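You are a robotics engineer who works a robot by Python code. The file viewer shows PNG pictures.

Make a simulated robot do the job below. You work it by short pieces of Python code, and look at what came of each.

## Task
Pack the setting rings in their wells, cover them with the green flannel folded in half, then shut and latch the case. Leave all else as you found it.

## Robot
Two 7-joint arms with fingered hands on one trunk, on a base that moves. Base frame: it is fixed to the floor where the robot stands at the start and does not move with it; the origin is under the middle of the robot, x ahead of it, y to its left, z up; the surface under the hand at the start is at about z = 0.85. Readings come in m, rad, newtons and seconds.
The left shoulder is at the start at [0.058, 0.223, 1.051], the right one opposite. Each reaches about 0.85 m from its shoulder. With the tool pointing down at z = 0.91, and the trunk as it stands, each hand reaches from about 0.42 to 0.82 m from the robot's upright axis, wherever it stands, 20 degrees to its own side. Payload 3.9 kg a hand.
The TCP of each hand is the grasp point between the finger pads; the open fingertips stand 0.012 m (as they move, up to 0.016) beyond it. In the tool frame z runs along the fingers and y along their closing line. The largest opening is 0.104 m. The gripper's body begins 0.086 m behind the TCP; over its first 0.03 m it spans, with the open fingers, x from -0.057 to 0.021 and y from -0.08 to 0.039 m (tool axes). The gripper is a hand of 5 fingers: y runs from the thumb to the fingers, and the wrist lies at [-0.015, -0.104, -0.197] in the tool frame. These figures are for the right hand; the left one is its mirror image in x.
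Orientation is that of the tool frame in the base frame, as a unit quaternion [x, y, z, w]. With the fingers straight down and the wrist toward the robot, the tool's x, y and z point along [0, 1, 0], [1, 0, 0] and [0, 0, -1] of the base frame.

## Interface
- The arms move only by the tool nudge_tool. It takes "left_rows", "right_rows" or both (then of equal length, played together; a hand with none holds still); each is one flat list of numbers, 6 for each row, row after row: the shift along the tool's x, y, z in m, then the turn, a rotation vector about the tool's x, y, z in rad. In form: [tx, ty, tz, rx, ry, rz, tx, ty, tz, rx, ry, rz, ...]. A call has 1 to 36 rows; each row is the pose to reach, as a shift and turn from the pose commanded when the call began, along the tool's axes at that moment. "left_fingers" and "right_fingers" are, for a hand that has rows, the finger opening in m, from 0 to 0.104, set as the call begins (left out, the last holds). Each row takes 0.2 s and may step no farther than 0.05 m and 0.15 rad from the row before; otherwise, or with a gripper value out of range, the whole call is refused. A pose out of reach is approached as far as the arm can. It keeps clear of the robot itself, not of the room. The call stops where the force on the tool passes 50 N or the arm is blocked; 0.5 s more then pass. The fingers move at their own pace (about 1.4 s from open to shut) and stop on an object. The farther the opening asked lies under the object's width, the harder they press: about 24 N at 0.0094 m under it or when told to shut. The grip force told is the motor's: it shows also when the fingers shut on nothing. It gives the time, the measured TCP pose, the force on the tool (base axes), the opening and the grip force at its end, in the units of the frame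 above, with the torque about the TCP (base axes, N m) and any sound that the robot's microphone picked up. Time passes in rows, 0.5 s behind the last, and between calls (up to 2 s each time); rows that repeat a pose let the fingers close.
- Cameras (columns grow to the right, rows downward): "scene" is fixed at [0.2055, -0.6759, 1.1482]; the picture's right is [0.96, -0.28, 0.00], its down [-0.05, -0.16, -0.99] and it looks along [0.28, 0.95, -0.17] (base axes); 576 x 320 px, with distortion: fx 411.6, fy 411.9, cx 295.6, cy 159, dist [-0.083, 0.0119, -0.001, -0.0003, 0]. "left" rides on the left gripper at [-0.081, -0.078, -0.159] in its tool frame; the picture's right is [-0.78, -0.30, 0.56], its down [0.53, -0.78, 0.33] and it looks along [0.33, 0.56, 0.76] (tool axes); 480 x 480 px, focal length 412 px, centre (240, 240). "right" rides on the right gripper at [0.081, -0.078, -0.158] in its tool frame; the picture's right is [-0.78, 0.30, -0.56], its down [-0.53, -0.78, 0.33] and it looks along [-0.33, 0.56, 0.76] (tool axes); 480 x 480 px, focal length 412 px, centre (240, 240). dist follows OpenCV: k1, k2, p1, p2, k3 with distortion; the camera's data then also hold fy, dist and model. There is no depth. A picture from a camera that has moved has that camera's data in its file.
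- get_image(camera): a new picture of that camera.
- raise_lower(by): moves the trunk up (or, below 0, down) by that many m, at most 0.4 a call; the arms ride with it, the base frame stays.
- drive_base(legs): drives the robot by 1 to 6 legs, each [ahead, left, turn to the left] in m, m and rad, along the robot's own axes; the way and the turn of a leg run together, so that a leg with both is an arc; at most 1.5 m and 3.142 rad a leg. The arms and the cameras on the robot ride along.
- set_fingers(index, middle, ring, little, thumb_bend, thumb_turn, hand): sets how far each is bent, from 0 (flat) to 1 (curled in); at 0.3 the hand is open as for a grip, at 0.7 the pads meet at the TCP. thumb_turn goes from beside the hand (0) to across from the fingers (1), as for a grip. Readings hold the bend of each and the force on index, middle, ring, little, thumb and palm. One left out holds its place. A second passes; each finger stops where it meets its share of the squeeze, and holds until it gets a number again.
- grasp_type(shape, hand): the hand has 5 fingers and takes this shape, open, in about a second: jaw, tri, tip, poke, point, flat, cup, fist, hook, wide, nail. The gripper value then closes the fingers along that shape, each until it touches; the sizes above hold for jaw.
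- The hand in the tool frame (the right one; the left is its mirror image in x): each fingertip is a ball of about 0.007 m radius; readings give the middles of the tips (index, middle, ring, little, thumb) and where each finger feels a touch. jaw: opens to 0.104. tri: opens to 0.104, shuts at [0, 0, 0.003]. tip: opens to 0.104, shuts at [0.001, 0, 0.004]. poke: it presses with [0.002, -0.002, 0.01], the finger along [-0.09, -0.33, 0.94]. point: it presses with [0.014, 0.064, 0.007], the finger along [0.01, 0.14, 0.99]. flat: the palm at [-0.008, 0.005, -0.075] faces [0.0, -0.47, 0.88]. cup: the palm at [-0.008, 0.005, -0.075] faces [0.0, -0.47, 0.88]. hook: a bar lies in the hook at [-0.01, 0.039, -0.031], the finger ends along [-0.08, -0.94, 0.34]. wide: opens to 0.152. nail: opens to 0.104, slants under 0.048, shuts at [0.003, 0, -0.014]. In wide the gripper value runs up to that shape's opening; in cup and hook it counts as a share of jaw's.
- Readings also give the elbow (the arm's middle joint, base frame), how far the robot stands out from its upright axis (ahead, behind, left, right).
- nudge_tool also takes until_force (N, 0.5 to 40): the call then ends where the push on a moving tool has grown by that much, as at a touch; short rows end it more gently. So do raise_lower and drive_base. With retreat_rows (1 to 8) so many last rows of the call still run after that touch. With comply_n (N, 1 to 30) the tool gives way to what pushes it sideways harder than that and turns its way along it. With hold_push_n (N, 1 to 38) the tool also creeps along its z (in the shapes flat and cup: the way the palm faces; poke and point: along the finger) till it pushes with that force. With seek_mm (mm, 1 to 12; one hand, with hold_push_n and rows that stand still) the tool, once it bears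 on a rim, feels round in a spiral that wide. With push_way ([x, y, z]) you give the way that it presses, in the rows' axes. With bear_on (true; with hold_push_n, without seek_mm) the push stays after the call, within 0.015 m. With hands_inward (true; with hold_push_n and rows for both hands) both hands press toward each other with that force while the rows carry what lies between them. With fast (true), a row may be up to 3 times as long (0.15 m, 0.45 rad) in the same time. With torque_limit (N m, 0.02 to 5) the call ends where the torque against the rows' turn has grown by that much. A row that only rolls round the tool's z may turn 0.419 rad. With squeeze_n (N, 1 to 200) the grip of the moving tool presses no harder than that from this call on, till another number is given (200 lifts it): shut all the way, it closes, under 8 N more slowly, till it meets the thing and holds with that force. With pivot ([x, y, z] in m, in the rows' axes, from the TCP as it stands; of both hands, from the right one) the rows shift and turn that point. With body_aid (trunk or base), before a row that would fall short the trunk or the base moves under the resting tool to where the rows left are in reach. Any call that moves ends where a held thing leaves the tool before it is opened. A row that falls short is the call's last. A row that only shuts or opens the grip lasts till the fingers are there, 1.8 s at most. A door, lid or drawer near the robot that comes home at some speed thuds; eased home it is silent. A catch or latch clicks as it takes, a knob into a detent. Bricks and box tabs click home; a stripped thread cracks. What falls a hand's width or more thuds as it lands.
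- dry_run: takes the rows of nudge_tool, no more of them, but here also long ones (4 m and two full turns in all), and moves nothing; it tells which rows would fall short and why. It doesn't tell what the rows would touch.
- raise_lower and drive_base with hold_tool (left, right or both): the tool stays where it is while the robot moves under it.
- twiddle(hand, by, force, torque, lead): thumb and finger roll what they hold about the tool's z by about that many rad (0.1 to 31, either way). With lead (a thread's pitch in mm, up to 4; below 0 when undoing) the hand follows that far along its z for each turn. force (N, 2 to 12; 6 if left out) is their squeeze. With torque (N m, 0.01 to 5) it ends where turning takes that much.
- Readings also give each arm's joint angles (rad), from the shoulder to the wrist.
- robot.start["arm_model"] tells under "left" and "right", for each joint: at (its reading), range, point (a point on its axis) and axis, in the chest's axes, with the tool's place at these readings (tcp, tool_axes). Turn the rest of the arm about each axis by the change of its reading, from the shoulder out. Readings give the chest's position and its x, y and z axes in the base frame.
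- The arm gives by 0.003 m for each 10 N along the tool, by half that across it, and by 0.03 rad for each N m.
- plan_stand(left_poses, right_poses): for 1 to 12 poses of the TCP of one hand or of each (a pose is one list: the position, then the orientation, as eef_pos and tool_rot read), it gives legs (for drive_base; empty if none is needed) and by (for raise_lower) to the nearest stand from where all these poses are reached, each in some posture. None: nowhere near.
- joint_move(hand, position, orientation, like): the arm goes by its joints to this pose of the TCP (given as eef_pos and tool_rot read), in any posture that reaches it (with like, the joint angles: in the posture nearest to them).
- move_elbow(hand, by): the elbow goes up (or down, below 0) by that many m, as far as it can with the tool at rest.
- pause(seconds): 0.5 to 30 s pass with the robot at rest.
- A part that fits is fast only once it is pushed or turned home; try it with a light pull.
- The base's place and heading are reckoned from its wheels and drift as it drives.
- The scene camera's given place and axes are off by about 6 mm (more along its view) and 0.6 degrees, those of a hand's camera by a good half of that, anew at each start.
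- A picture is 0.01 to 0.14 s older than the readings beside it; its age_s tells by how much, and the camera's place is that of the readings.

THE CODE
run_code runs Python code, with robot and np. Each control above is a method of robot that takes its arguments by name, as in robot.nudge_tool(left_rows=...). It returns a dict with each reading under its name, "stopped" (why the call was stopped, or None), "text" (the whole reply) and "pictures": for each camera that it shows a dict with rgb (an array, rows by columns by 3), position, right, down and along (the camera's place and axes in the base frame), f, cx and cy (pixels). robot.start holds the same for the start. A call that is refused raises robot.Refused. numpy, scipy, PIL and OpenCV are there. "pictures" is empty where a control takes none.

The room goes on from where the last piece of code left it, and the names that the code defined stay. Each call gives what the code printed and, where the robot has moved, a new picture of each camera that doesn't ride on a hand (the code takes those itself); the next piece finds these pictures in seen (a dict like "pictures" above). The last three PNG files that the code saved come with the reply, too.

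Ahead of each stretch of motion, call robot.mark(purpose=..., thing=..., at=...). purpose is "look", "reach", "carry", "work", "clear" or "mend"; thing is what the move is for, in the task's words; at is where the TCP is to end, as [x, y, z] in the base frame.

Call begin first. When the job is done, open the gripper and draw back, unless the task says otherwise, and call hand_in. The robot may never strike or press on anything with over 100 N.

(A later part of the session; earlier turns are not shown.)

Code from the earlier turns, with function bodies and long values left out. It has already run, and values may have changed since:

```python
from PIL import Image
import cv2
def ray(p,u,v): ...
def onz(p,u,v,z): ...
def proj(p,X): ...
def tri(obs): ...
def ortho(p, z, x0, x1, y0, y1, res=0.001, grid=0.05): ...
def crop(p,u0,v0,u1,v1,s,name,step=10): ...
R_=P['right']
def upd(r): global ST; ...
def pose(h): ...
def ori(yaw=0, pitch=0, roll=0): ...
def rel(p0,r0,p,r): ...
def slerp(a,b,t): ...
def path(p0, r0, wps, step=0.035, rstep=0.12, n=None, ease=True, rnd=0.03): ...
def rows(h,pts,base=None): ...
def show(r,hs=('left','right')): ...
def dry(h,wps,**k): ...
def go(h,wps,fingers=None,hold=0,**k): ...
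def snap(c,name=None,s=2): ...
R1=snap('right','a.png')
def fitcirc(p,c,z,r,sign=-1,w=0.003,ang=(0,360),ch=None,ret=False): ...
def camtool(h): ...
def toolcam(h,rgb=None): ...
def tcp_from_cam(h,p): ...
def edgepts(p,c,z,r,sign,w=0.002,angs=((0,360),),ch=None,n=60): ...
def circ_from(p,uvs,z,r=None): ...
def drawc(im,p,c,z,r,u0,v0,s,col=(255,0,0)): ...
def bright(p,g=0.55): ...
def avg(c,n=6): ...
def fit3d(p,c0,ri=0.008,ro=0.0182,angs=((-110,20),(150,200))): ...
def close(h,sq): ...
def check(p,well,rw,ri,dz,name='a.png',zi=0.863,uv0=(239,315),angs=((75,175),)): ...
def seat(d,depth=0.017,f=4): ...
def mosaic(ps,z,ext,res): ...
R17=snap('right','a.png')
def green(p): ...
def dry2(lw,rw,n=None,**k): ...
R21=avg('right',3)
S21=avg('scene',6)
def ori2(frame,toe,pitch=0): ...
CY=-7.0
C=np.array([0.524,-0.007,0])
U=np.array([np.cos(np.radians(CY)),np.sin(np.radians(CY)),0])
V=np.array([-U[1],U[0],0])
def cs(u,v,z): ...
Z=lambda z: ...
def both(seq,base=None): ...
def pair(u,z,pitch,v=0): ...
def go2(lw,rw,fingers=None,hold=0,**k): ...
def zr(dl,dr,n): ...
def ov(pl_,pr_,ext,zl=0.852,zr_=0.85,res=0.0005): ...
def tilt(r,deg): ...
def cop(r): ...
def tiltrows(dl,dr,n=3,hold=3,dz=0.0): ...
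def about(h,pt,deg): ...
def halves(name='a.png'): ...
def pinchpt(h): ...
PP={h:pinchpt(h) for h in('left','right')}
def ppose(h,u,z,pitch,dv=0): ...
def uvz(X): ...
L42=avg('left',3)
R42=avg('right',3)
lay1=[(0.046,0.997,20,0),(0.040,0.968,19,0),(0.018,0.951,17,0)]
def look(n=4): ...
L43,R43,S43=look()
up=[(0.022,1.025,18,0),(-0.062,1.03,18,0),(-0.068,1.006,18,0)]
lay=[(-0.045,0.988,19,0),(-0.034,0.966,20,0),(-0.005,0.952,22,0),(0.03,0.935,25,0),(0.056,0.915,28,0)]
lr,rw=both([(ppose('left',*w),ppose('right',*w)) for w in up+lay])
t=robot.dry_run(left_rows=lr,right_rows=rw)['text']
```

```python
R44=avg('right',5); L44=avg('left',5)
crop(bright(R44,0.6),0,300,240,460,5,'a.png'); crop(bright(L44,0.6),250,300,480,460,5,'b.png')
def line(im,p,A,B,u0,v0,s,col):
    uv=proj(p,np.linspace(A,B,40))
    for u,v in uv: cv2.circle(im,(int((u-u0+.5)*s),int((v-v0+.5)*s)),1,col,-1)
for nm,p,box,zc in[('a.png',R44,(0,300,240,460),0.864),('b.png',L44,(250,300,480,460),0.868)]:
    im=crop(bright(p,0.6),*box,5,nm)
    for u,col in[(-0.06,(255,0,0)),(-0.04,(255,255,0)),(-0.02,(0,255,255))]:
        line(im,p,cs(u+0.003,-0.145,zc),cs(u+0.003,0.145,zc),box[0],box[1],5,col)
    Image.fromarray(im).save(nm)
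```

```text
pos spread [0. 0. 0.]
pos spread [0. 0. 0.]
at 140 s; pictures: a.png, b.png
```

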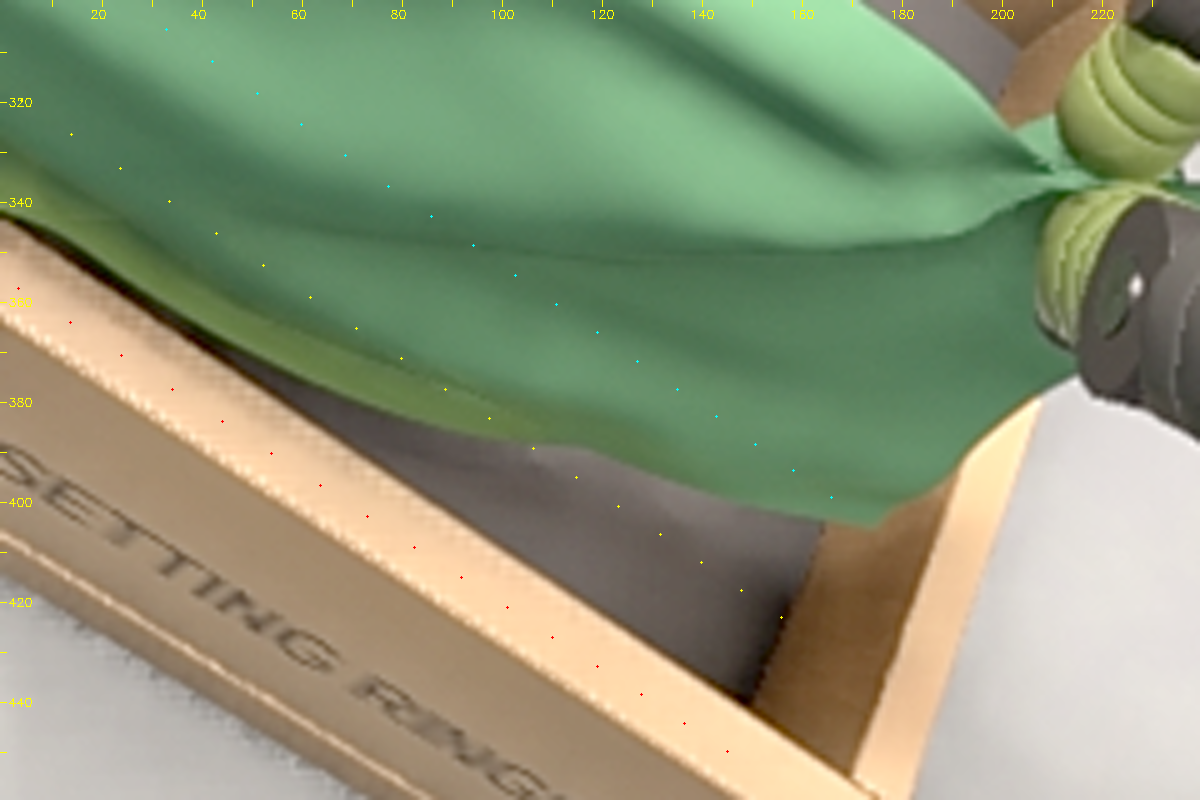

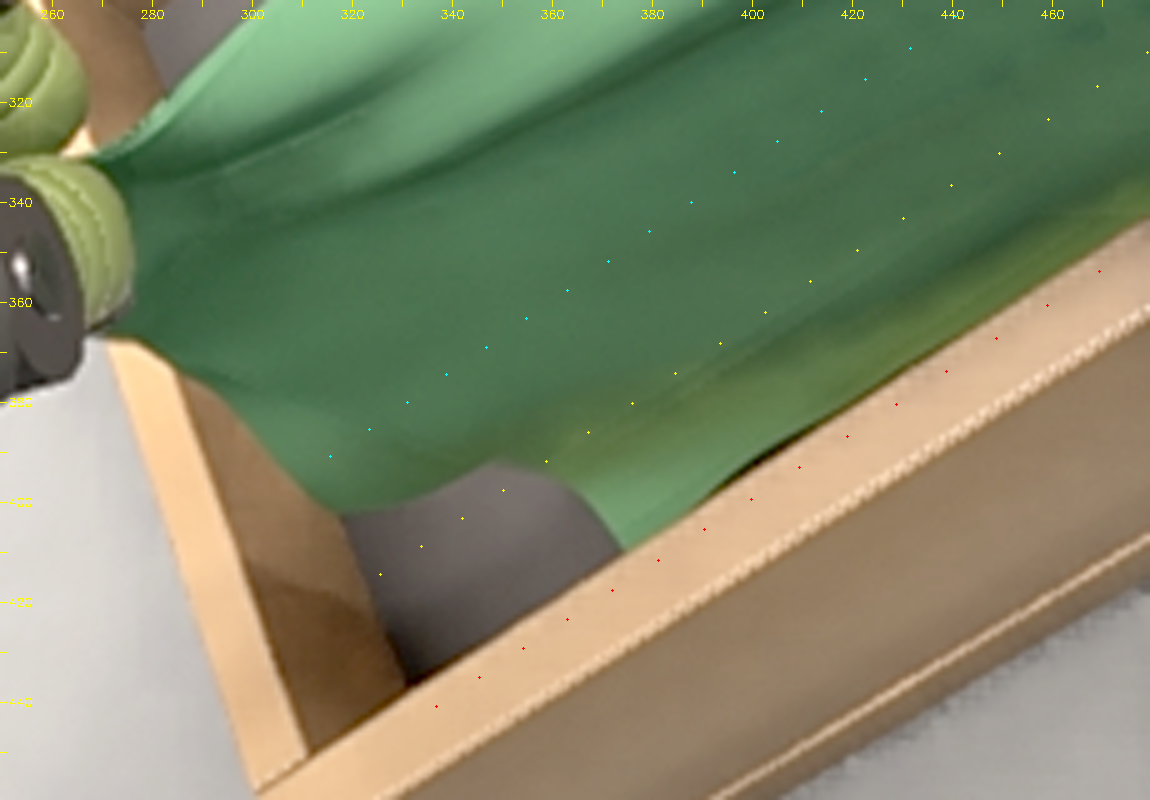

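```python
robot.mark(purpose='work',thing='green flannel',at=list(ppose('right',0.054,0.915,28)[0]))
lay=[(-0.064,0.997,18,0),(-0.052,0.988,19,0),(-0.034,0.977,20,0),(-0.005,0.958,22,0),(0.026,0.937,25,0),(0.052,0.917,28,0)]
r=go2([ppose('left',*w) for w in lay],[ppose('right',*w) for w in lay],step=0.011,rnd=0.008)
L45,R45,S45=look()
print({h:uvz(pose(h)[0]+pose(h)[1].apply(PP[h])) for h in PP})
```

```text
t 144.4 stopped: None
left pos [0.598, 0.0909, 0.9235] yaw/roll/pitch [-13.8   3.6  27.6] F [0.1, 0.1, 0.5] w 0.0043 grip 14.2 ff [0.0, 0.0, 0.1, 0.1, 0.0, 0.1]
right pos [0.576, -0.1108, 0.9246] yaw/roll/pitch [-0.1 -3.7 27.8] F [0.7, 1.1, 0.0] w 0.0003 grip 13.8 ff [0.1, 0.0, 0.0, 0.1, 0.0, 0.0]
pos spread [0. 0. 0.]
pos spread [0. 0. 0.]
pos spread [0. 0. 0.]
{'left': array([0.0526, 0.1066, 0.9167]), 'right': array([ 0.0523, -0.0964,  0.9168])}
at 144 s; pictures: scene, a.png, b.png
```

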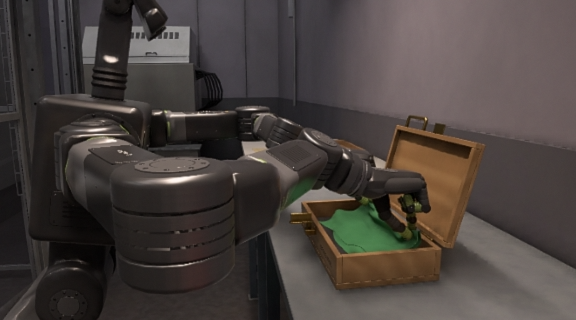

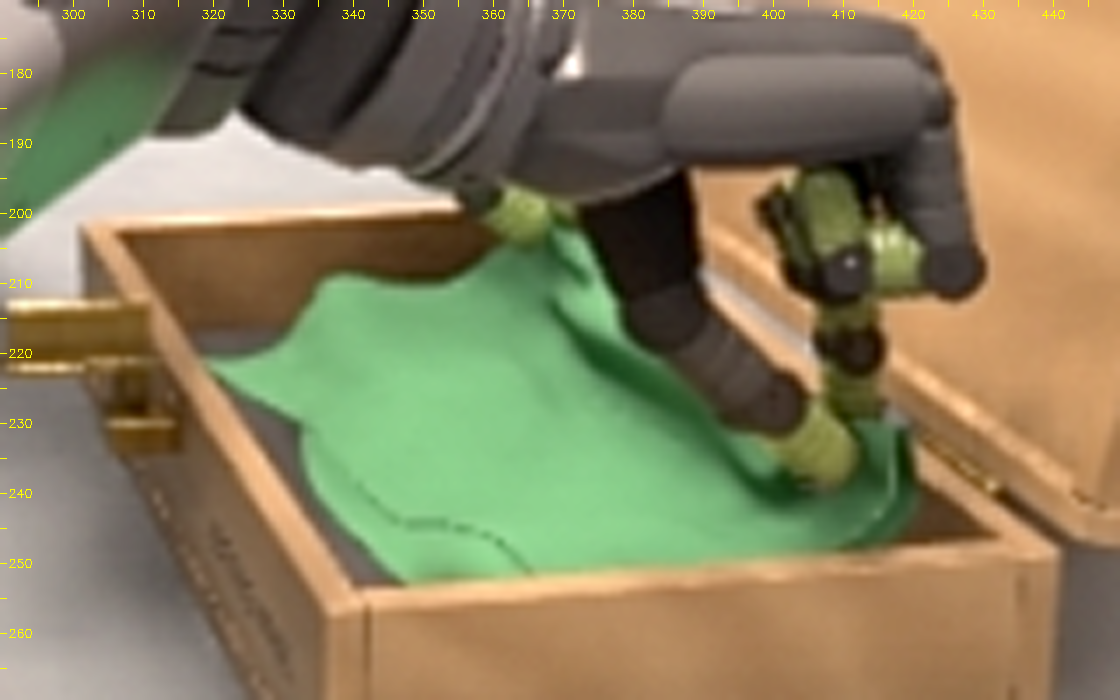

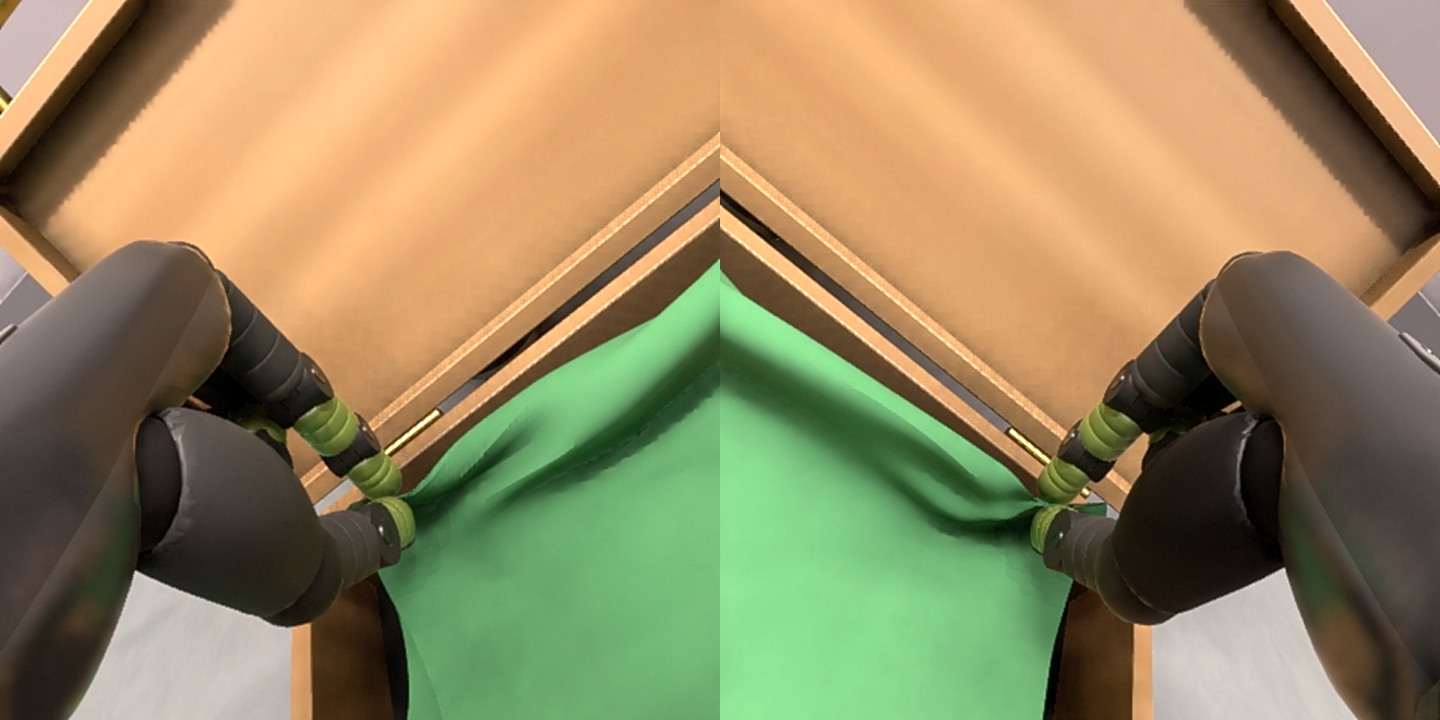

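```python
r=go2([ppose('left',0.057,0.911,28,-0.002)],[ppose('right',0.057,0.911,28,-0.002)],n=2,until_force=4)
robot.mark(purpose='clear',thing='green flannel',at=list(ppose('right',-0.02,0.99,10)[0]))
r=upd(robot.nudge_tool(left_rows=[0,-0.004,0,0,0,0]*3,right_rows=[0,-0.004,0,0,0,0]*3,left_fingers=0.012,right_fingers=0.012)); show(r)
print(r['left_fingertips'],r['right_fingertips'])
L46,R46,S46=look()
```

```text
t 145.4 stopped: None
left pos [0.6009, 0.0829, 0.9171] yaw/roll/pitch [-14.2   4.1  27.9] F [-0.1, 0.1, 0.1] w 0.0043 grip 14.4 ff [0.0, 0.0, 0.0, 0.0, 0.0, 0.0]
right pos [0.5804, -0.1172, 0.9178] yaw/roll/pitch [-0.1 -3.7 27.8] F [0.4, 0.2, -0.5] w 0.0003 grip 13.7 ff [0.1, 0.0, 0.0, 0.0, 0.0, 0.1]
t 146.4 stopped: None
left pos [0.5979, 0.0851, 0.915] yaw/roll/pitch [-14.2   4.1  27.9] F [0.0, 0.1, 0.5] w 0.0114 grip 0.0 ff [0.0, 0.1, 0.0, 0.0, 0.0, 0.1]
right pos [0.5783, -0.1173, 0.9145] yaw/roll/pitch [-0.1 -3.7 27.8] F [-0.5, 0.7, -0.6] w 0.0111 grip 0.1 ff [0.0, 0.0, 0.0, 0.1, 0.1, 0.0]
[[-0.001, 0.0124, 0.004], [0.0092, -0.0027, -0.047], [0.0253, -0.0072, -0.0554], [0.0372, -0.008, -0.0643], [0.0007, -0.0135, 0.0026]] [[0.0002, 0.0144, 0.0041], [-0.0084, -0.0037, -0.0482], [-0.0244, -0.0059, -0.057], [-0.0373, -0.0068, -0.0624], [-0.0001, -0.0144, 0.0036]]
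pos spread [0. 0. 0.]
pos spread [0. 0. 0.]
pos spread [0. 0. 0.]
at 146 s; pictures: scene, a.png, b.png
```

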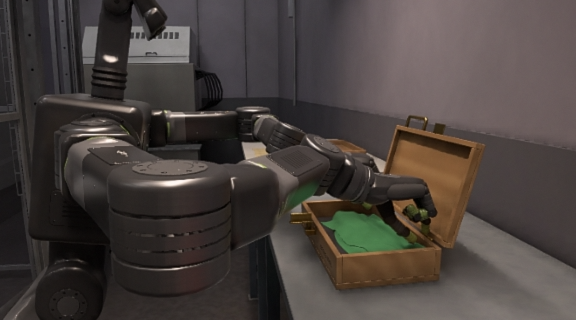

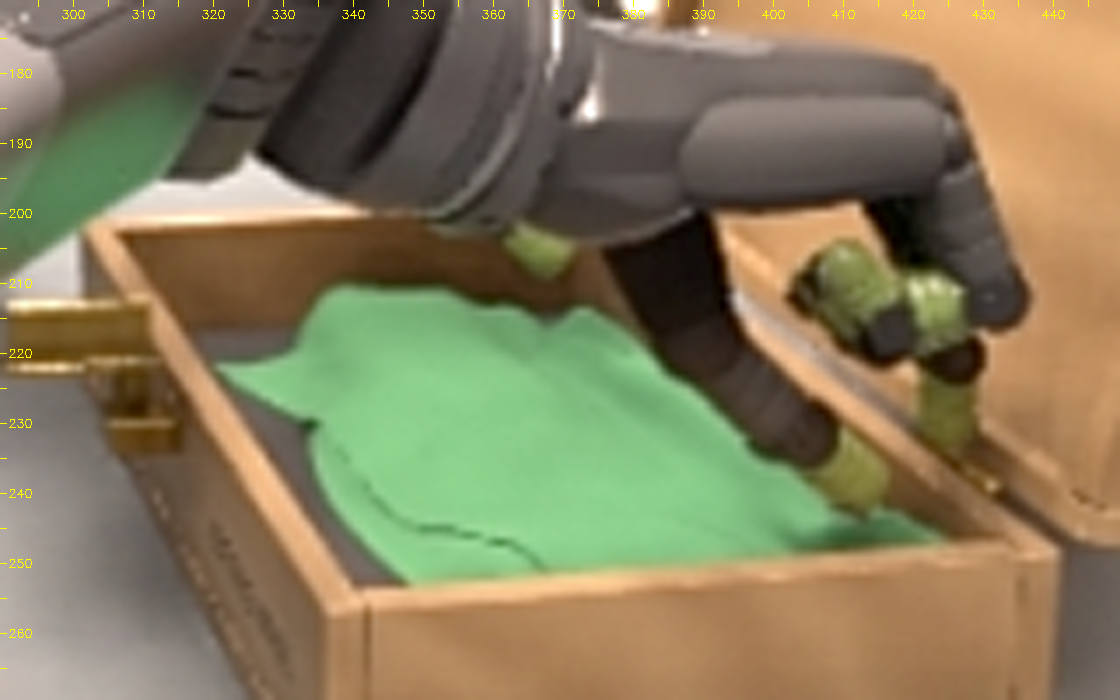

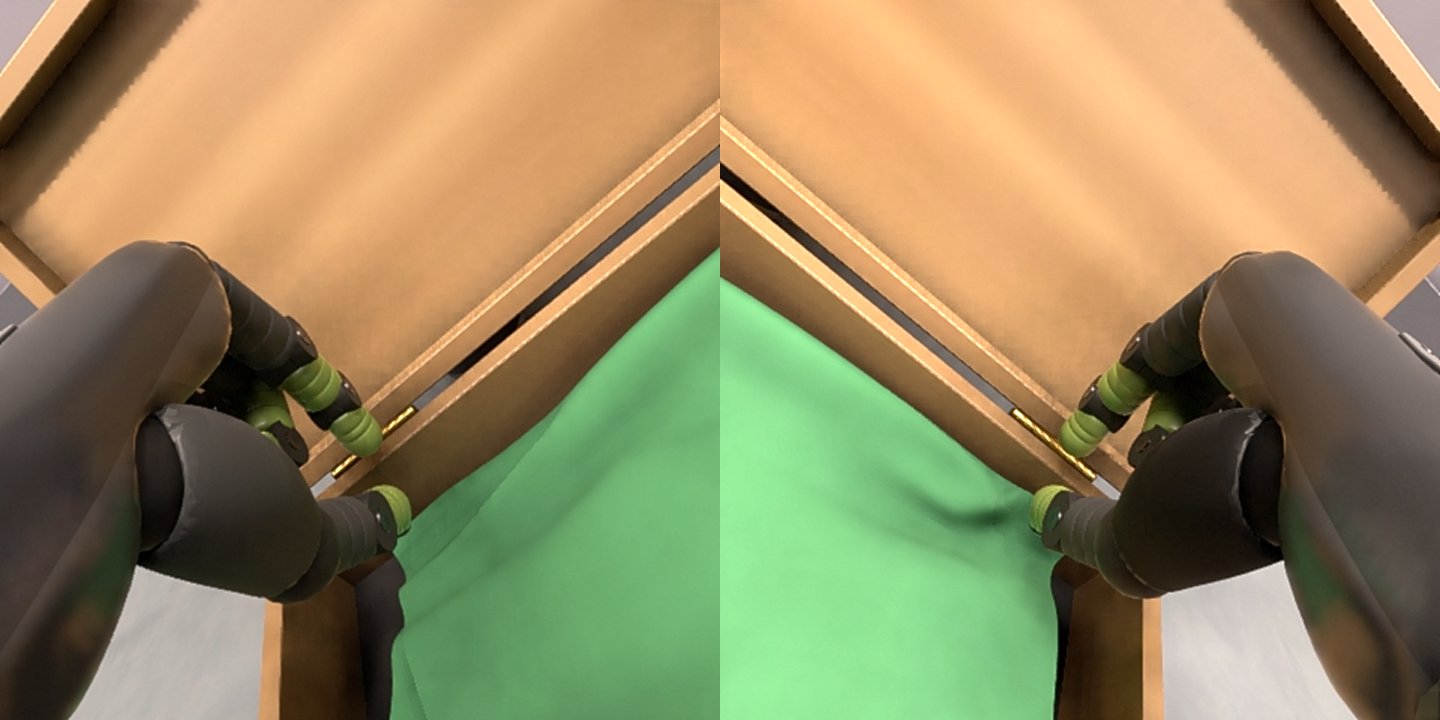

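```python
def cpose(h,u,v,z,pitch=0,toe=8): return (cs(u,v,z),ori2(CY,-toe if h=='left' else toe,pitch))
r=go2([cpose('left',0.04,0.10,0.95,24),cpose('left',-0.06,0.11,1.0,0)],[cpose('right',0.04,-0.10,0.95,24),cpose('right',-0.06,-0.11,1.0,0)],step=0.03,rnd=0.02)
L47,R47,S47=look()
def corth(p,z,res=0.0004,ur=(-0.13,0.10),vr=(-0.17,0.17),du=0.0):
    us=np.arange(ur[1],ur[0],-res); vs=np.arange(vr[1],vr[0],-res); UU,VV=np.meshgrid(us,vs,indexing='ij')
    pts=C+(UU.ravel()[:,None]+du)*U+VV.ravel()[:,None]*V+[0,0,z]; uv=proj(p,pts).reshape(UU.shape+(2,)).astype(np.float32)
    im=cv2.remap(np.ascontiguousarray(p['rgb']),uv[...,0],uv[...,1],cv2.INTER_CUBIC)
    for u in np.arange(np.ceil(ur[0]/0.02)*0.02,ur[1],0.02):
        y=int((ur[1]-u)/res); cv2.line(im,(0,y),(10,y),(255,255,0),1); cv2.putText(im,f'{u:.2f}',(12,y+4),0,0.4,(255,255,0),1)
    for v in np.arange(np.ceil(vr[0]/0.02)*0.02,vr[1],0.02):
        x=int((vr[1]-v)/res); cv2.line(im,(x,0),(x,10),(255,255,0),1); cv2.putText(im,f'{v:.2f}',(x-15,22),0,0.35,(255,255,0),1)
    return im
Image.fromarray(np.vstack([corth(bright(L47,0.9),0.877),corth(bright(R47,0.9),0.873,du=0.003)])).save('c.png')
```

```text
t 148.4 stopped: None
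left pos [0.4773, 0.1092, 1.0008] yaw/roll/pitch [-15.1  -0.1  -0.1] F [-0.2, 0.6, -0.3] w 0.0107 grip 0.1 ff [0.0, 0.1, 0.0, 0.0, 0.0, 0.0]
right pos [0.4506, -0.1101, 1.0014] yaw/roll/pitch [ 1.1 -0.2 -0.3] F [-0.1, 0.0, -0.1] w 0.0106 grip 0.1 ff [0.0, 0.1, 0.1, 0.0, 0.0, 0.0]
pos spread [0. 0. 0.]
pos spread [0. 0. 0.]
pos spread [0. 0. 0.]
at 148 s; pictures: scene, a.png, b.png, c.png
```

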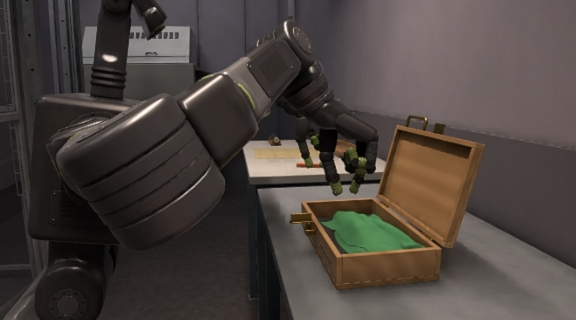

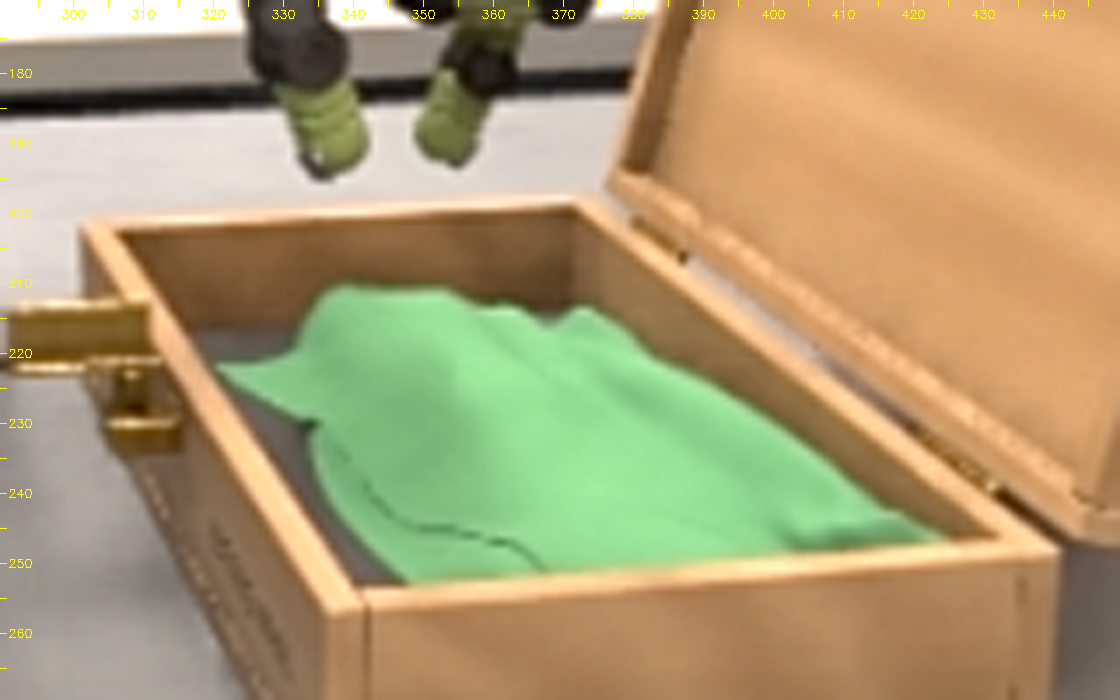

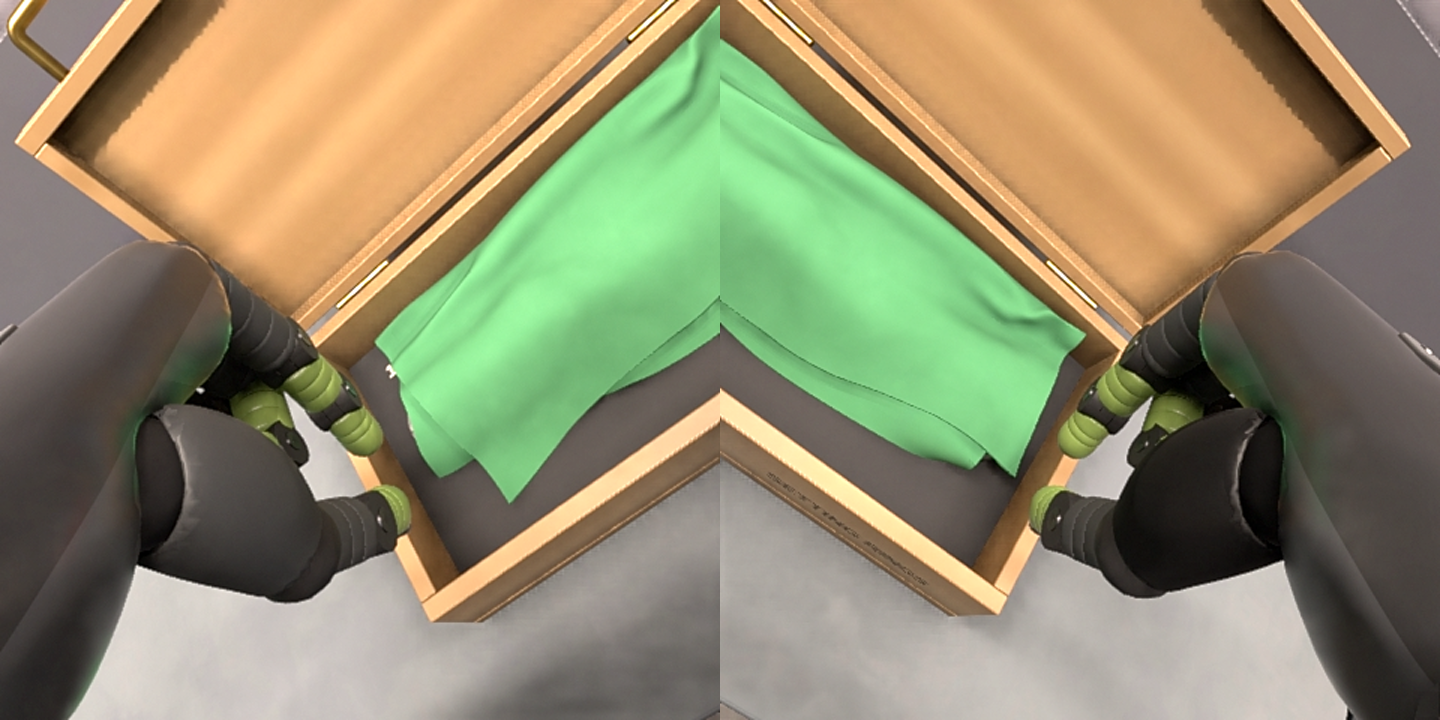

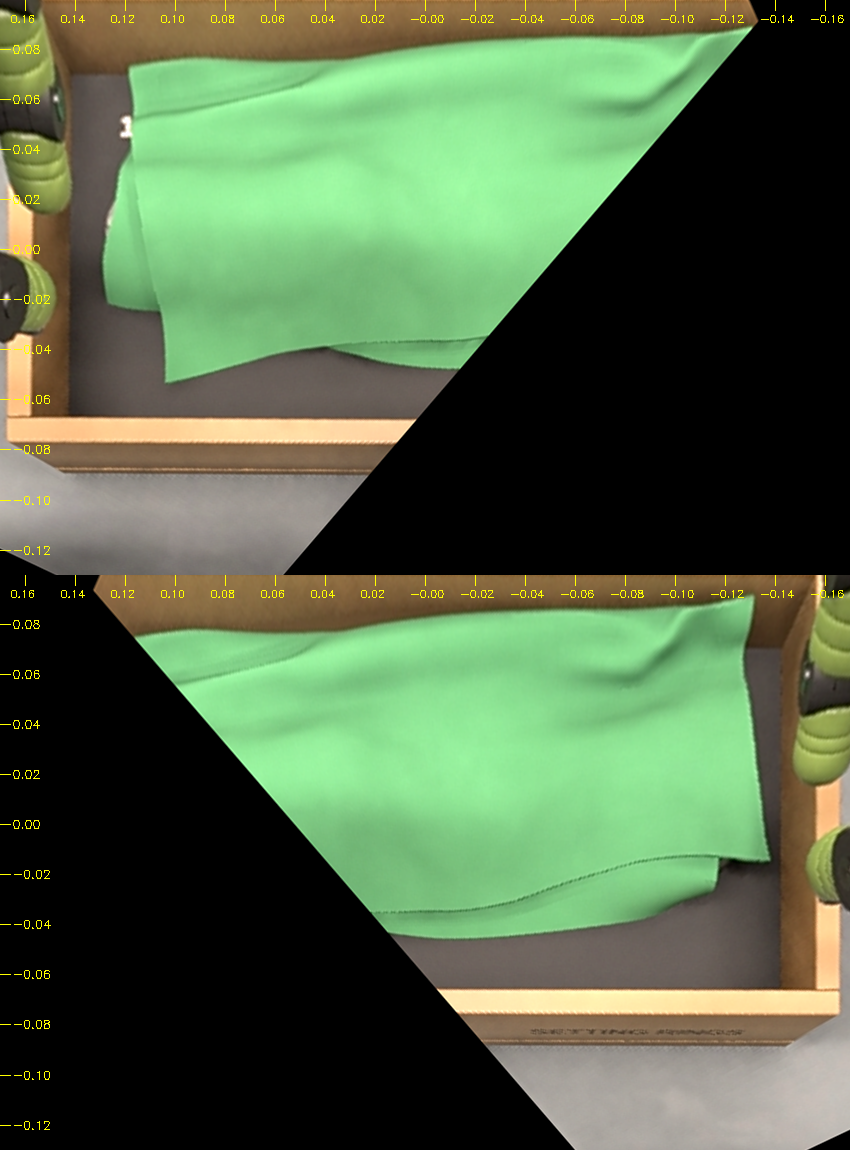

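```python
for n,o in dict(topleft=[(L47,341,335),(S47,320.5,222.3)],).items():
    X,e=tri(o); print(n,uvz(X),e)
print(uvz(onz(L47,341,335,0.871)),uvz(onz(L47,293,318,0.876)))
robot.mark(purpose='work',thing='green flannel',at=list(cs(-0.088,0.104,0.882)))
IT=np.array([0,0.0445,0.004]); ol=ori2(CY,-8,0)
def ipose(u,v,z): return (cs(u,v,z)-ol.apply(IT),ol)
print(dry('left',[ipose(-0.044,0.098,0.93),ipose(-0.044,0.098,0.878)]))
r=go('left',[ipose(-0.044,0.098,0.94),ipose(-0.044,0.098,0.888)],fingers=0.075,step=0.02,rnd=0.015); print(r['left_fingertips'])
L48=avg('left',2); im=corth(bright(L48,0.9),0.871,res=0.0002,ur=(-0.10,0.04),vr=(0.02,0.17))
t,tr=tcp_from_cam('left',L48); X=uvz(t+tr.apply(r['left_fingertips'][0])); print(X, uvz(pose('left')[0]+pose('left')[1].apply(r['left_fingertips'][0])))
cv2.circle(im,(int((0.17-X[1])/0.0002),int((0.04-X[0])/0.0002)),35,(255,0,0),1); Image.fromarray(im).save('a.png')
Image.fromarray(bright(L48,0.9)['rgb']).resize((960,960),Image.LANCZOS).save('b.png')
```

```text
topleft [-0.0507  0.1031  0.8753] [0.0022, 0.0022]
[-0.0515  0.1041  0.871 ] [-0.0208  0.1271  0.876 ]
every row is in reach
left fingertips at the last pose, as now bent (base frame): [[0.462, 0.102, 0.877], [0.449, 0.116, 0.928], [0.449, 0.133, 0.936], [0.451, 0.144, 0.943], [0.436, 0.11, 0.878]]
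t 150.4 stopped: None
left pos [0.4485, 0.106, 0.8912] yaw/roll/pitch [-15.   -0.1  -0.1] F [0.7, -0.7, 0.7] w 0.0789 grip 0.0 ff [0.1, 0.0, 0.0, 0.0, 0.1, 0.1]
[[0.0006, 0.0435, 0.0041], [0.0092, -0.0027, -0.047], [0.0251, -0.0066, -0.055], [0.036, -0.0083, -0.0619], [0.0, -0.0444, 0.0033]]
pos spread [0. 0. 0.]
[-0.0458  0.0959  0.8861] [-0.0455  0.0975  0.887 ]
at 150 s; pictures: scene, a.png, b.png
```

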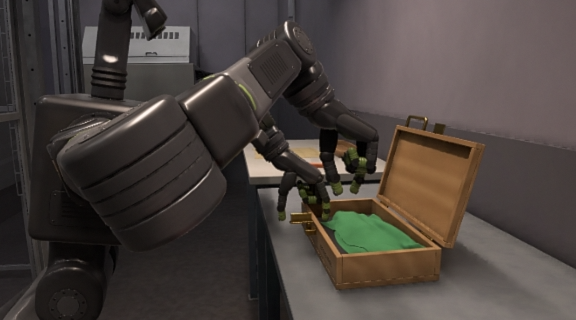

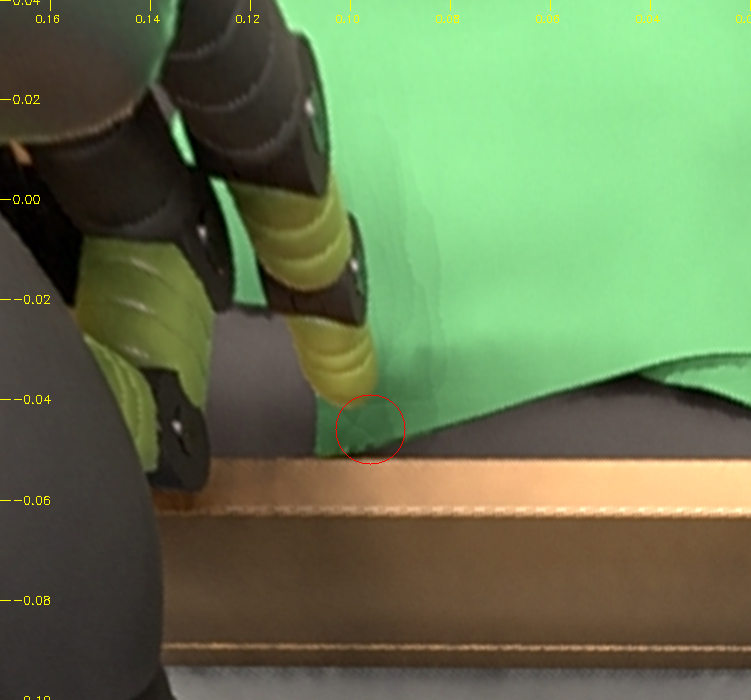

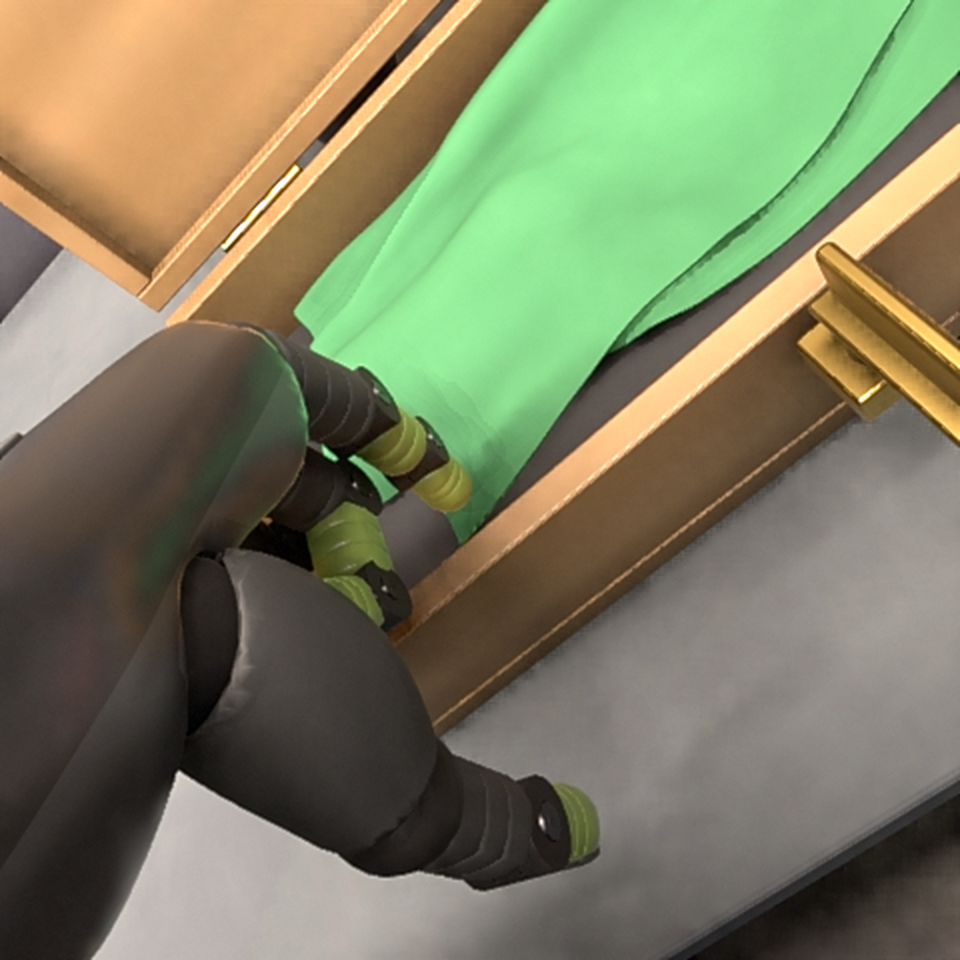

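```python
p,rl=pose('left')
r=go('left',[(p+0.004*U+0.001*V-Z(0.0075),rl)],n=3,hold=4,hold_push_n=2.5); print(r.get('left_mean force'),r['left_fingertips'][0])
p,rl=pose('left'); print(uvz(p+rl.apply(r['left_fingertips'][0])))
L49=snap('left'); Image.fromarray(bright(L49,0.9)['rgb']).resize((960,960),Image.LANCZOS).save('b.png')
```

```text
t 152.3 stopped: None
left pos [0.4539, 0.1057, 0.8825] yaw/roll/pitch [-15.2  -0.1   0.1] F [-0.2, -1.0, 4.0] w 0.0795 grip 0.0 ff [0.1, 3.9, 0.0, 0.1, 0.0, 0.0]
left_touch [None, [0.0094, 0.006, -0.0224], None, None, None]
[-0.04, -0.74, 3.74] [0.0, 0.0457, 0.0043]
[-0.0381  0.0968  0.8783]
at 152 s; pictures: scene, b.png
```

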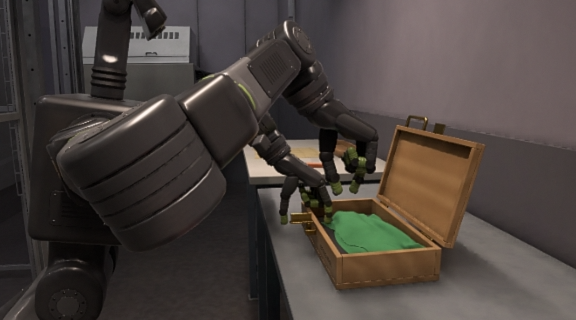

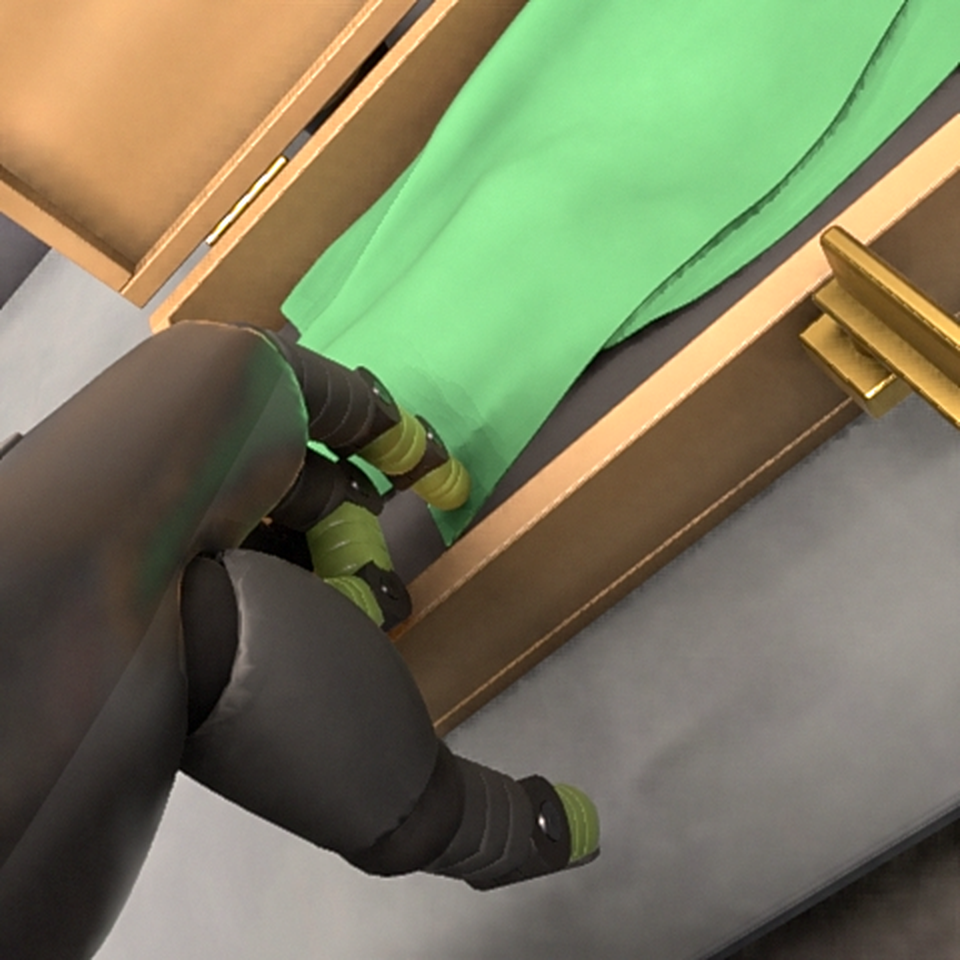

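```python
a=about('left',np.array([0,0.0457,0.0043]),8)
r=go('left',[a],n=2,hold=4,ease=False,hold_push_n=2.5); print(r.get('left_mean force'))
p,rl=pose('left'); print(uvz(p+rl.apply(r['left_fingertips'][0])))
if r['stopped'] is None and r['left_finger forces'][1]<0.6 and r['left_mean force'][2]>0.8:
    r=go('left',[(p+0.012*U+0.011*V,rl)],n=5,hold_push_n=2.5)
    p,rl=pose('left'); print(uvz(p+rl.apply(r['left_fingertips'][0])))
L50=snap('left'); Image.fromarray(bright(L50,0.9)['rgb']).resize((960,960),Image.LANCZOS).save('b.png')
```

```text
t 153.9 stopped: None
left pos [0.4558, 0.1065, 0.8886] yaw/roll/pitch [-14.7   0.1  -7.6] F [0.5, -0.3, 3.0] w 0.0725 grip 0.1 ff [0.1, 0.0, 0.0, 0.0, 0.0, 0.1]
[0.16, -0.44, 4.59]
[-0.0372  0.0984  0.8783]
t 155.5 stopped: None
left pos [0.4673, 0.1144, 0.8891] yaw/roll/pitch [-14.8   0.1  -7.6] F [-0.9, -0.5, 4.0] w 0.0739 grip 0.0 ff [0.1, 0.1, 0.1, 0.1, 0.0, 0.1]
[-0.0275  0.109   0.8788]
at 155 s; pictures: scene, b.png
```

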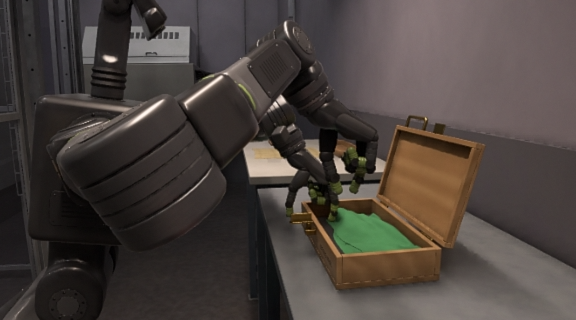

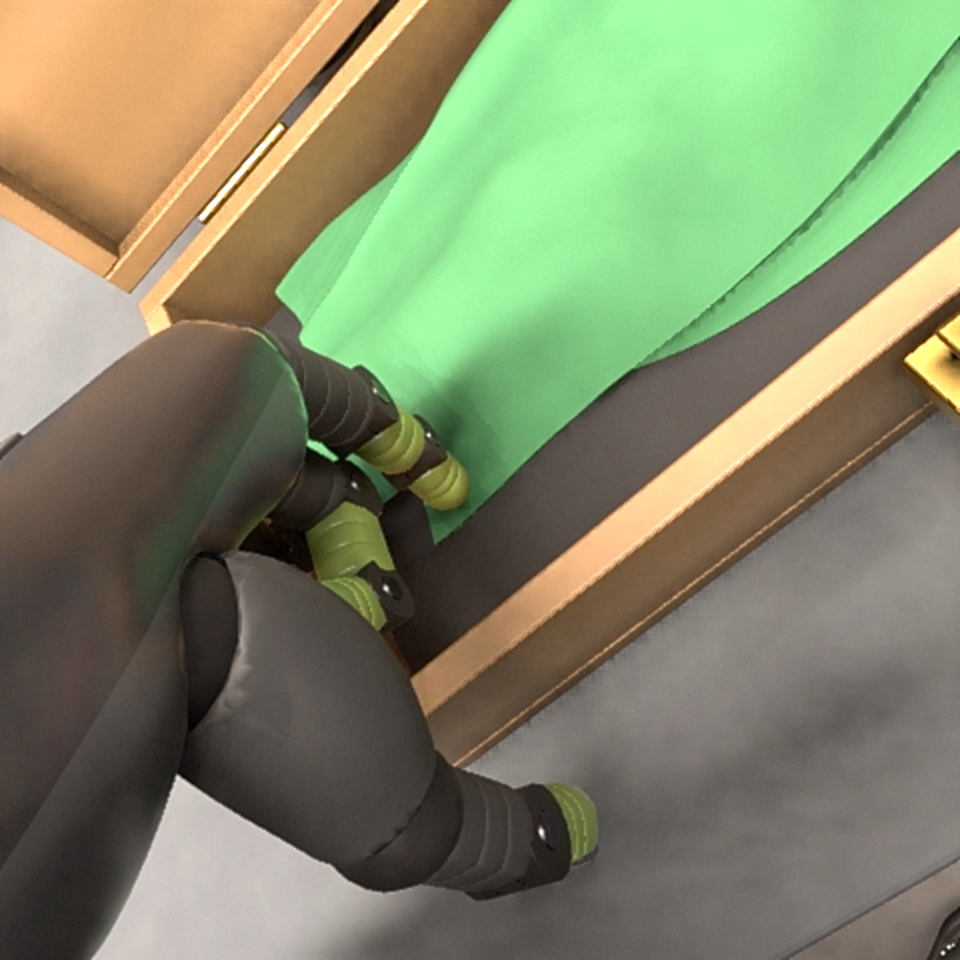

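```python
robot.mark(purpose='reach',thing='lid of the case',at=list(cs(0.13,0.08,1.10)))
p,rl=pose('left')
r=go('left',[(p+Z(0.05),rl),cpose('left',-0.05,0.10,1.02,0)],step=0.03,rnd=0.02)
L51=avg('left',3); R51=avg('right',3); S51=avg('scene',6)
Image.fromarray(np.vstack([corth(bright(L51,0.9),0.877),corth(bright(R51,0.9),0.873,du=0.003)])).save('c.png')
crop(bright(S51,0.8),385,105,495,165,11,'a.png',step=5)
for n,o in dict(hl=[(L44,105,90),(L42,84,157),(S51,410.5,117)],hr=[(L44,173.5,15.5),(L42,184.5,47),(S51,425,118.7)],
    hingeR1=[(R1,104,77),(R_,28,272.5),(R17,183,92)],hingeR2=[(R1,144,107),(R_,67,299),(R17,224,123)],
    tab1=[(R42,244,23),(R44,282,2),(R_,44,38)],tab2=[(R42,294,76),(R44,312.5,38),(R_,94,81)],tab3=[(R42,268,105),(R44,296,57),(R_,82,103)]).items():
    X,e=tri(o); print(n,uvz(X),e)
for n,o in dict(fin_out=[(R21,21,363),(S21,290.5,213)],fin_in=[(R21,70,301),(S21,310,212.5),(L48,414,124),(L49,416,116)],bar_out=[(R21,22,377),(S21,290.5,222.5)],brk=[(R21,30,321),(L48,432,203)]).items():
    X,e=tri(o); print(n,uvz(X),e)
```

```text
t 157.2 stopped: None
left pos [0.4881, 0.0983, 1.0181] yaw/roll/pitch [-15.1   0.2  -0.6] F [-0.3, 0.0, 0.1] w 0.0737 grip 0.1 ff [0.0, 0.0, 0.0, 0.0, 0.0, 0.0]
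pos spread [0. 0. 0.]
pos spread [0. 0. 0.]
pos spread [0. 0. 0.]
hl [0.1492 0.1188 1.0933] [0.0011, 0.0012, 0.0006]
hr [0.1442 0.0425 1.0938] [0.0006, 0.0006, 0.0006]
hingeR1 [ 0.0907 -0.0773  0.9005] [0.0006, 0.0015, 0.0012]
hingeR2 [ 0.0912 -0.1161  0.9003] [0.0009, 0.0014, 0.0011]
tab1 [ 0.138  -0.0148  1.0867] [0.0008, 0.0015, 0.0019]
tab2 [ 0.1388 -0.0466  1.0862] [0.0006, 0.0017, 0.0022]
tab3 [ 0.1344 -0.047   1.0698] [0.0009, 0.0018, 0.0022]
fin_out [-0.1264  0.0037  0.9301] [0.0007, 0.0007]
fin_in [-0.0925  0.0021  0.9288] [0.0024, 0.0013, 0.0022, 0.0016]
bar_out [-0.128  -0.0017  0.9139] [0.0, 0.0]
brk [-0.0994  0.0106  0.8851] [0.0014, 0.0014]
at 157 s; pictures: scene, c.png, a.png
```

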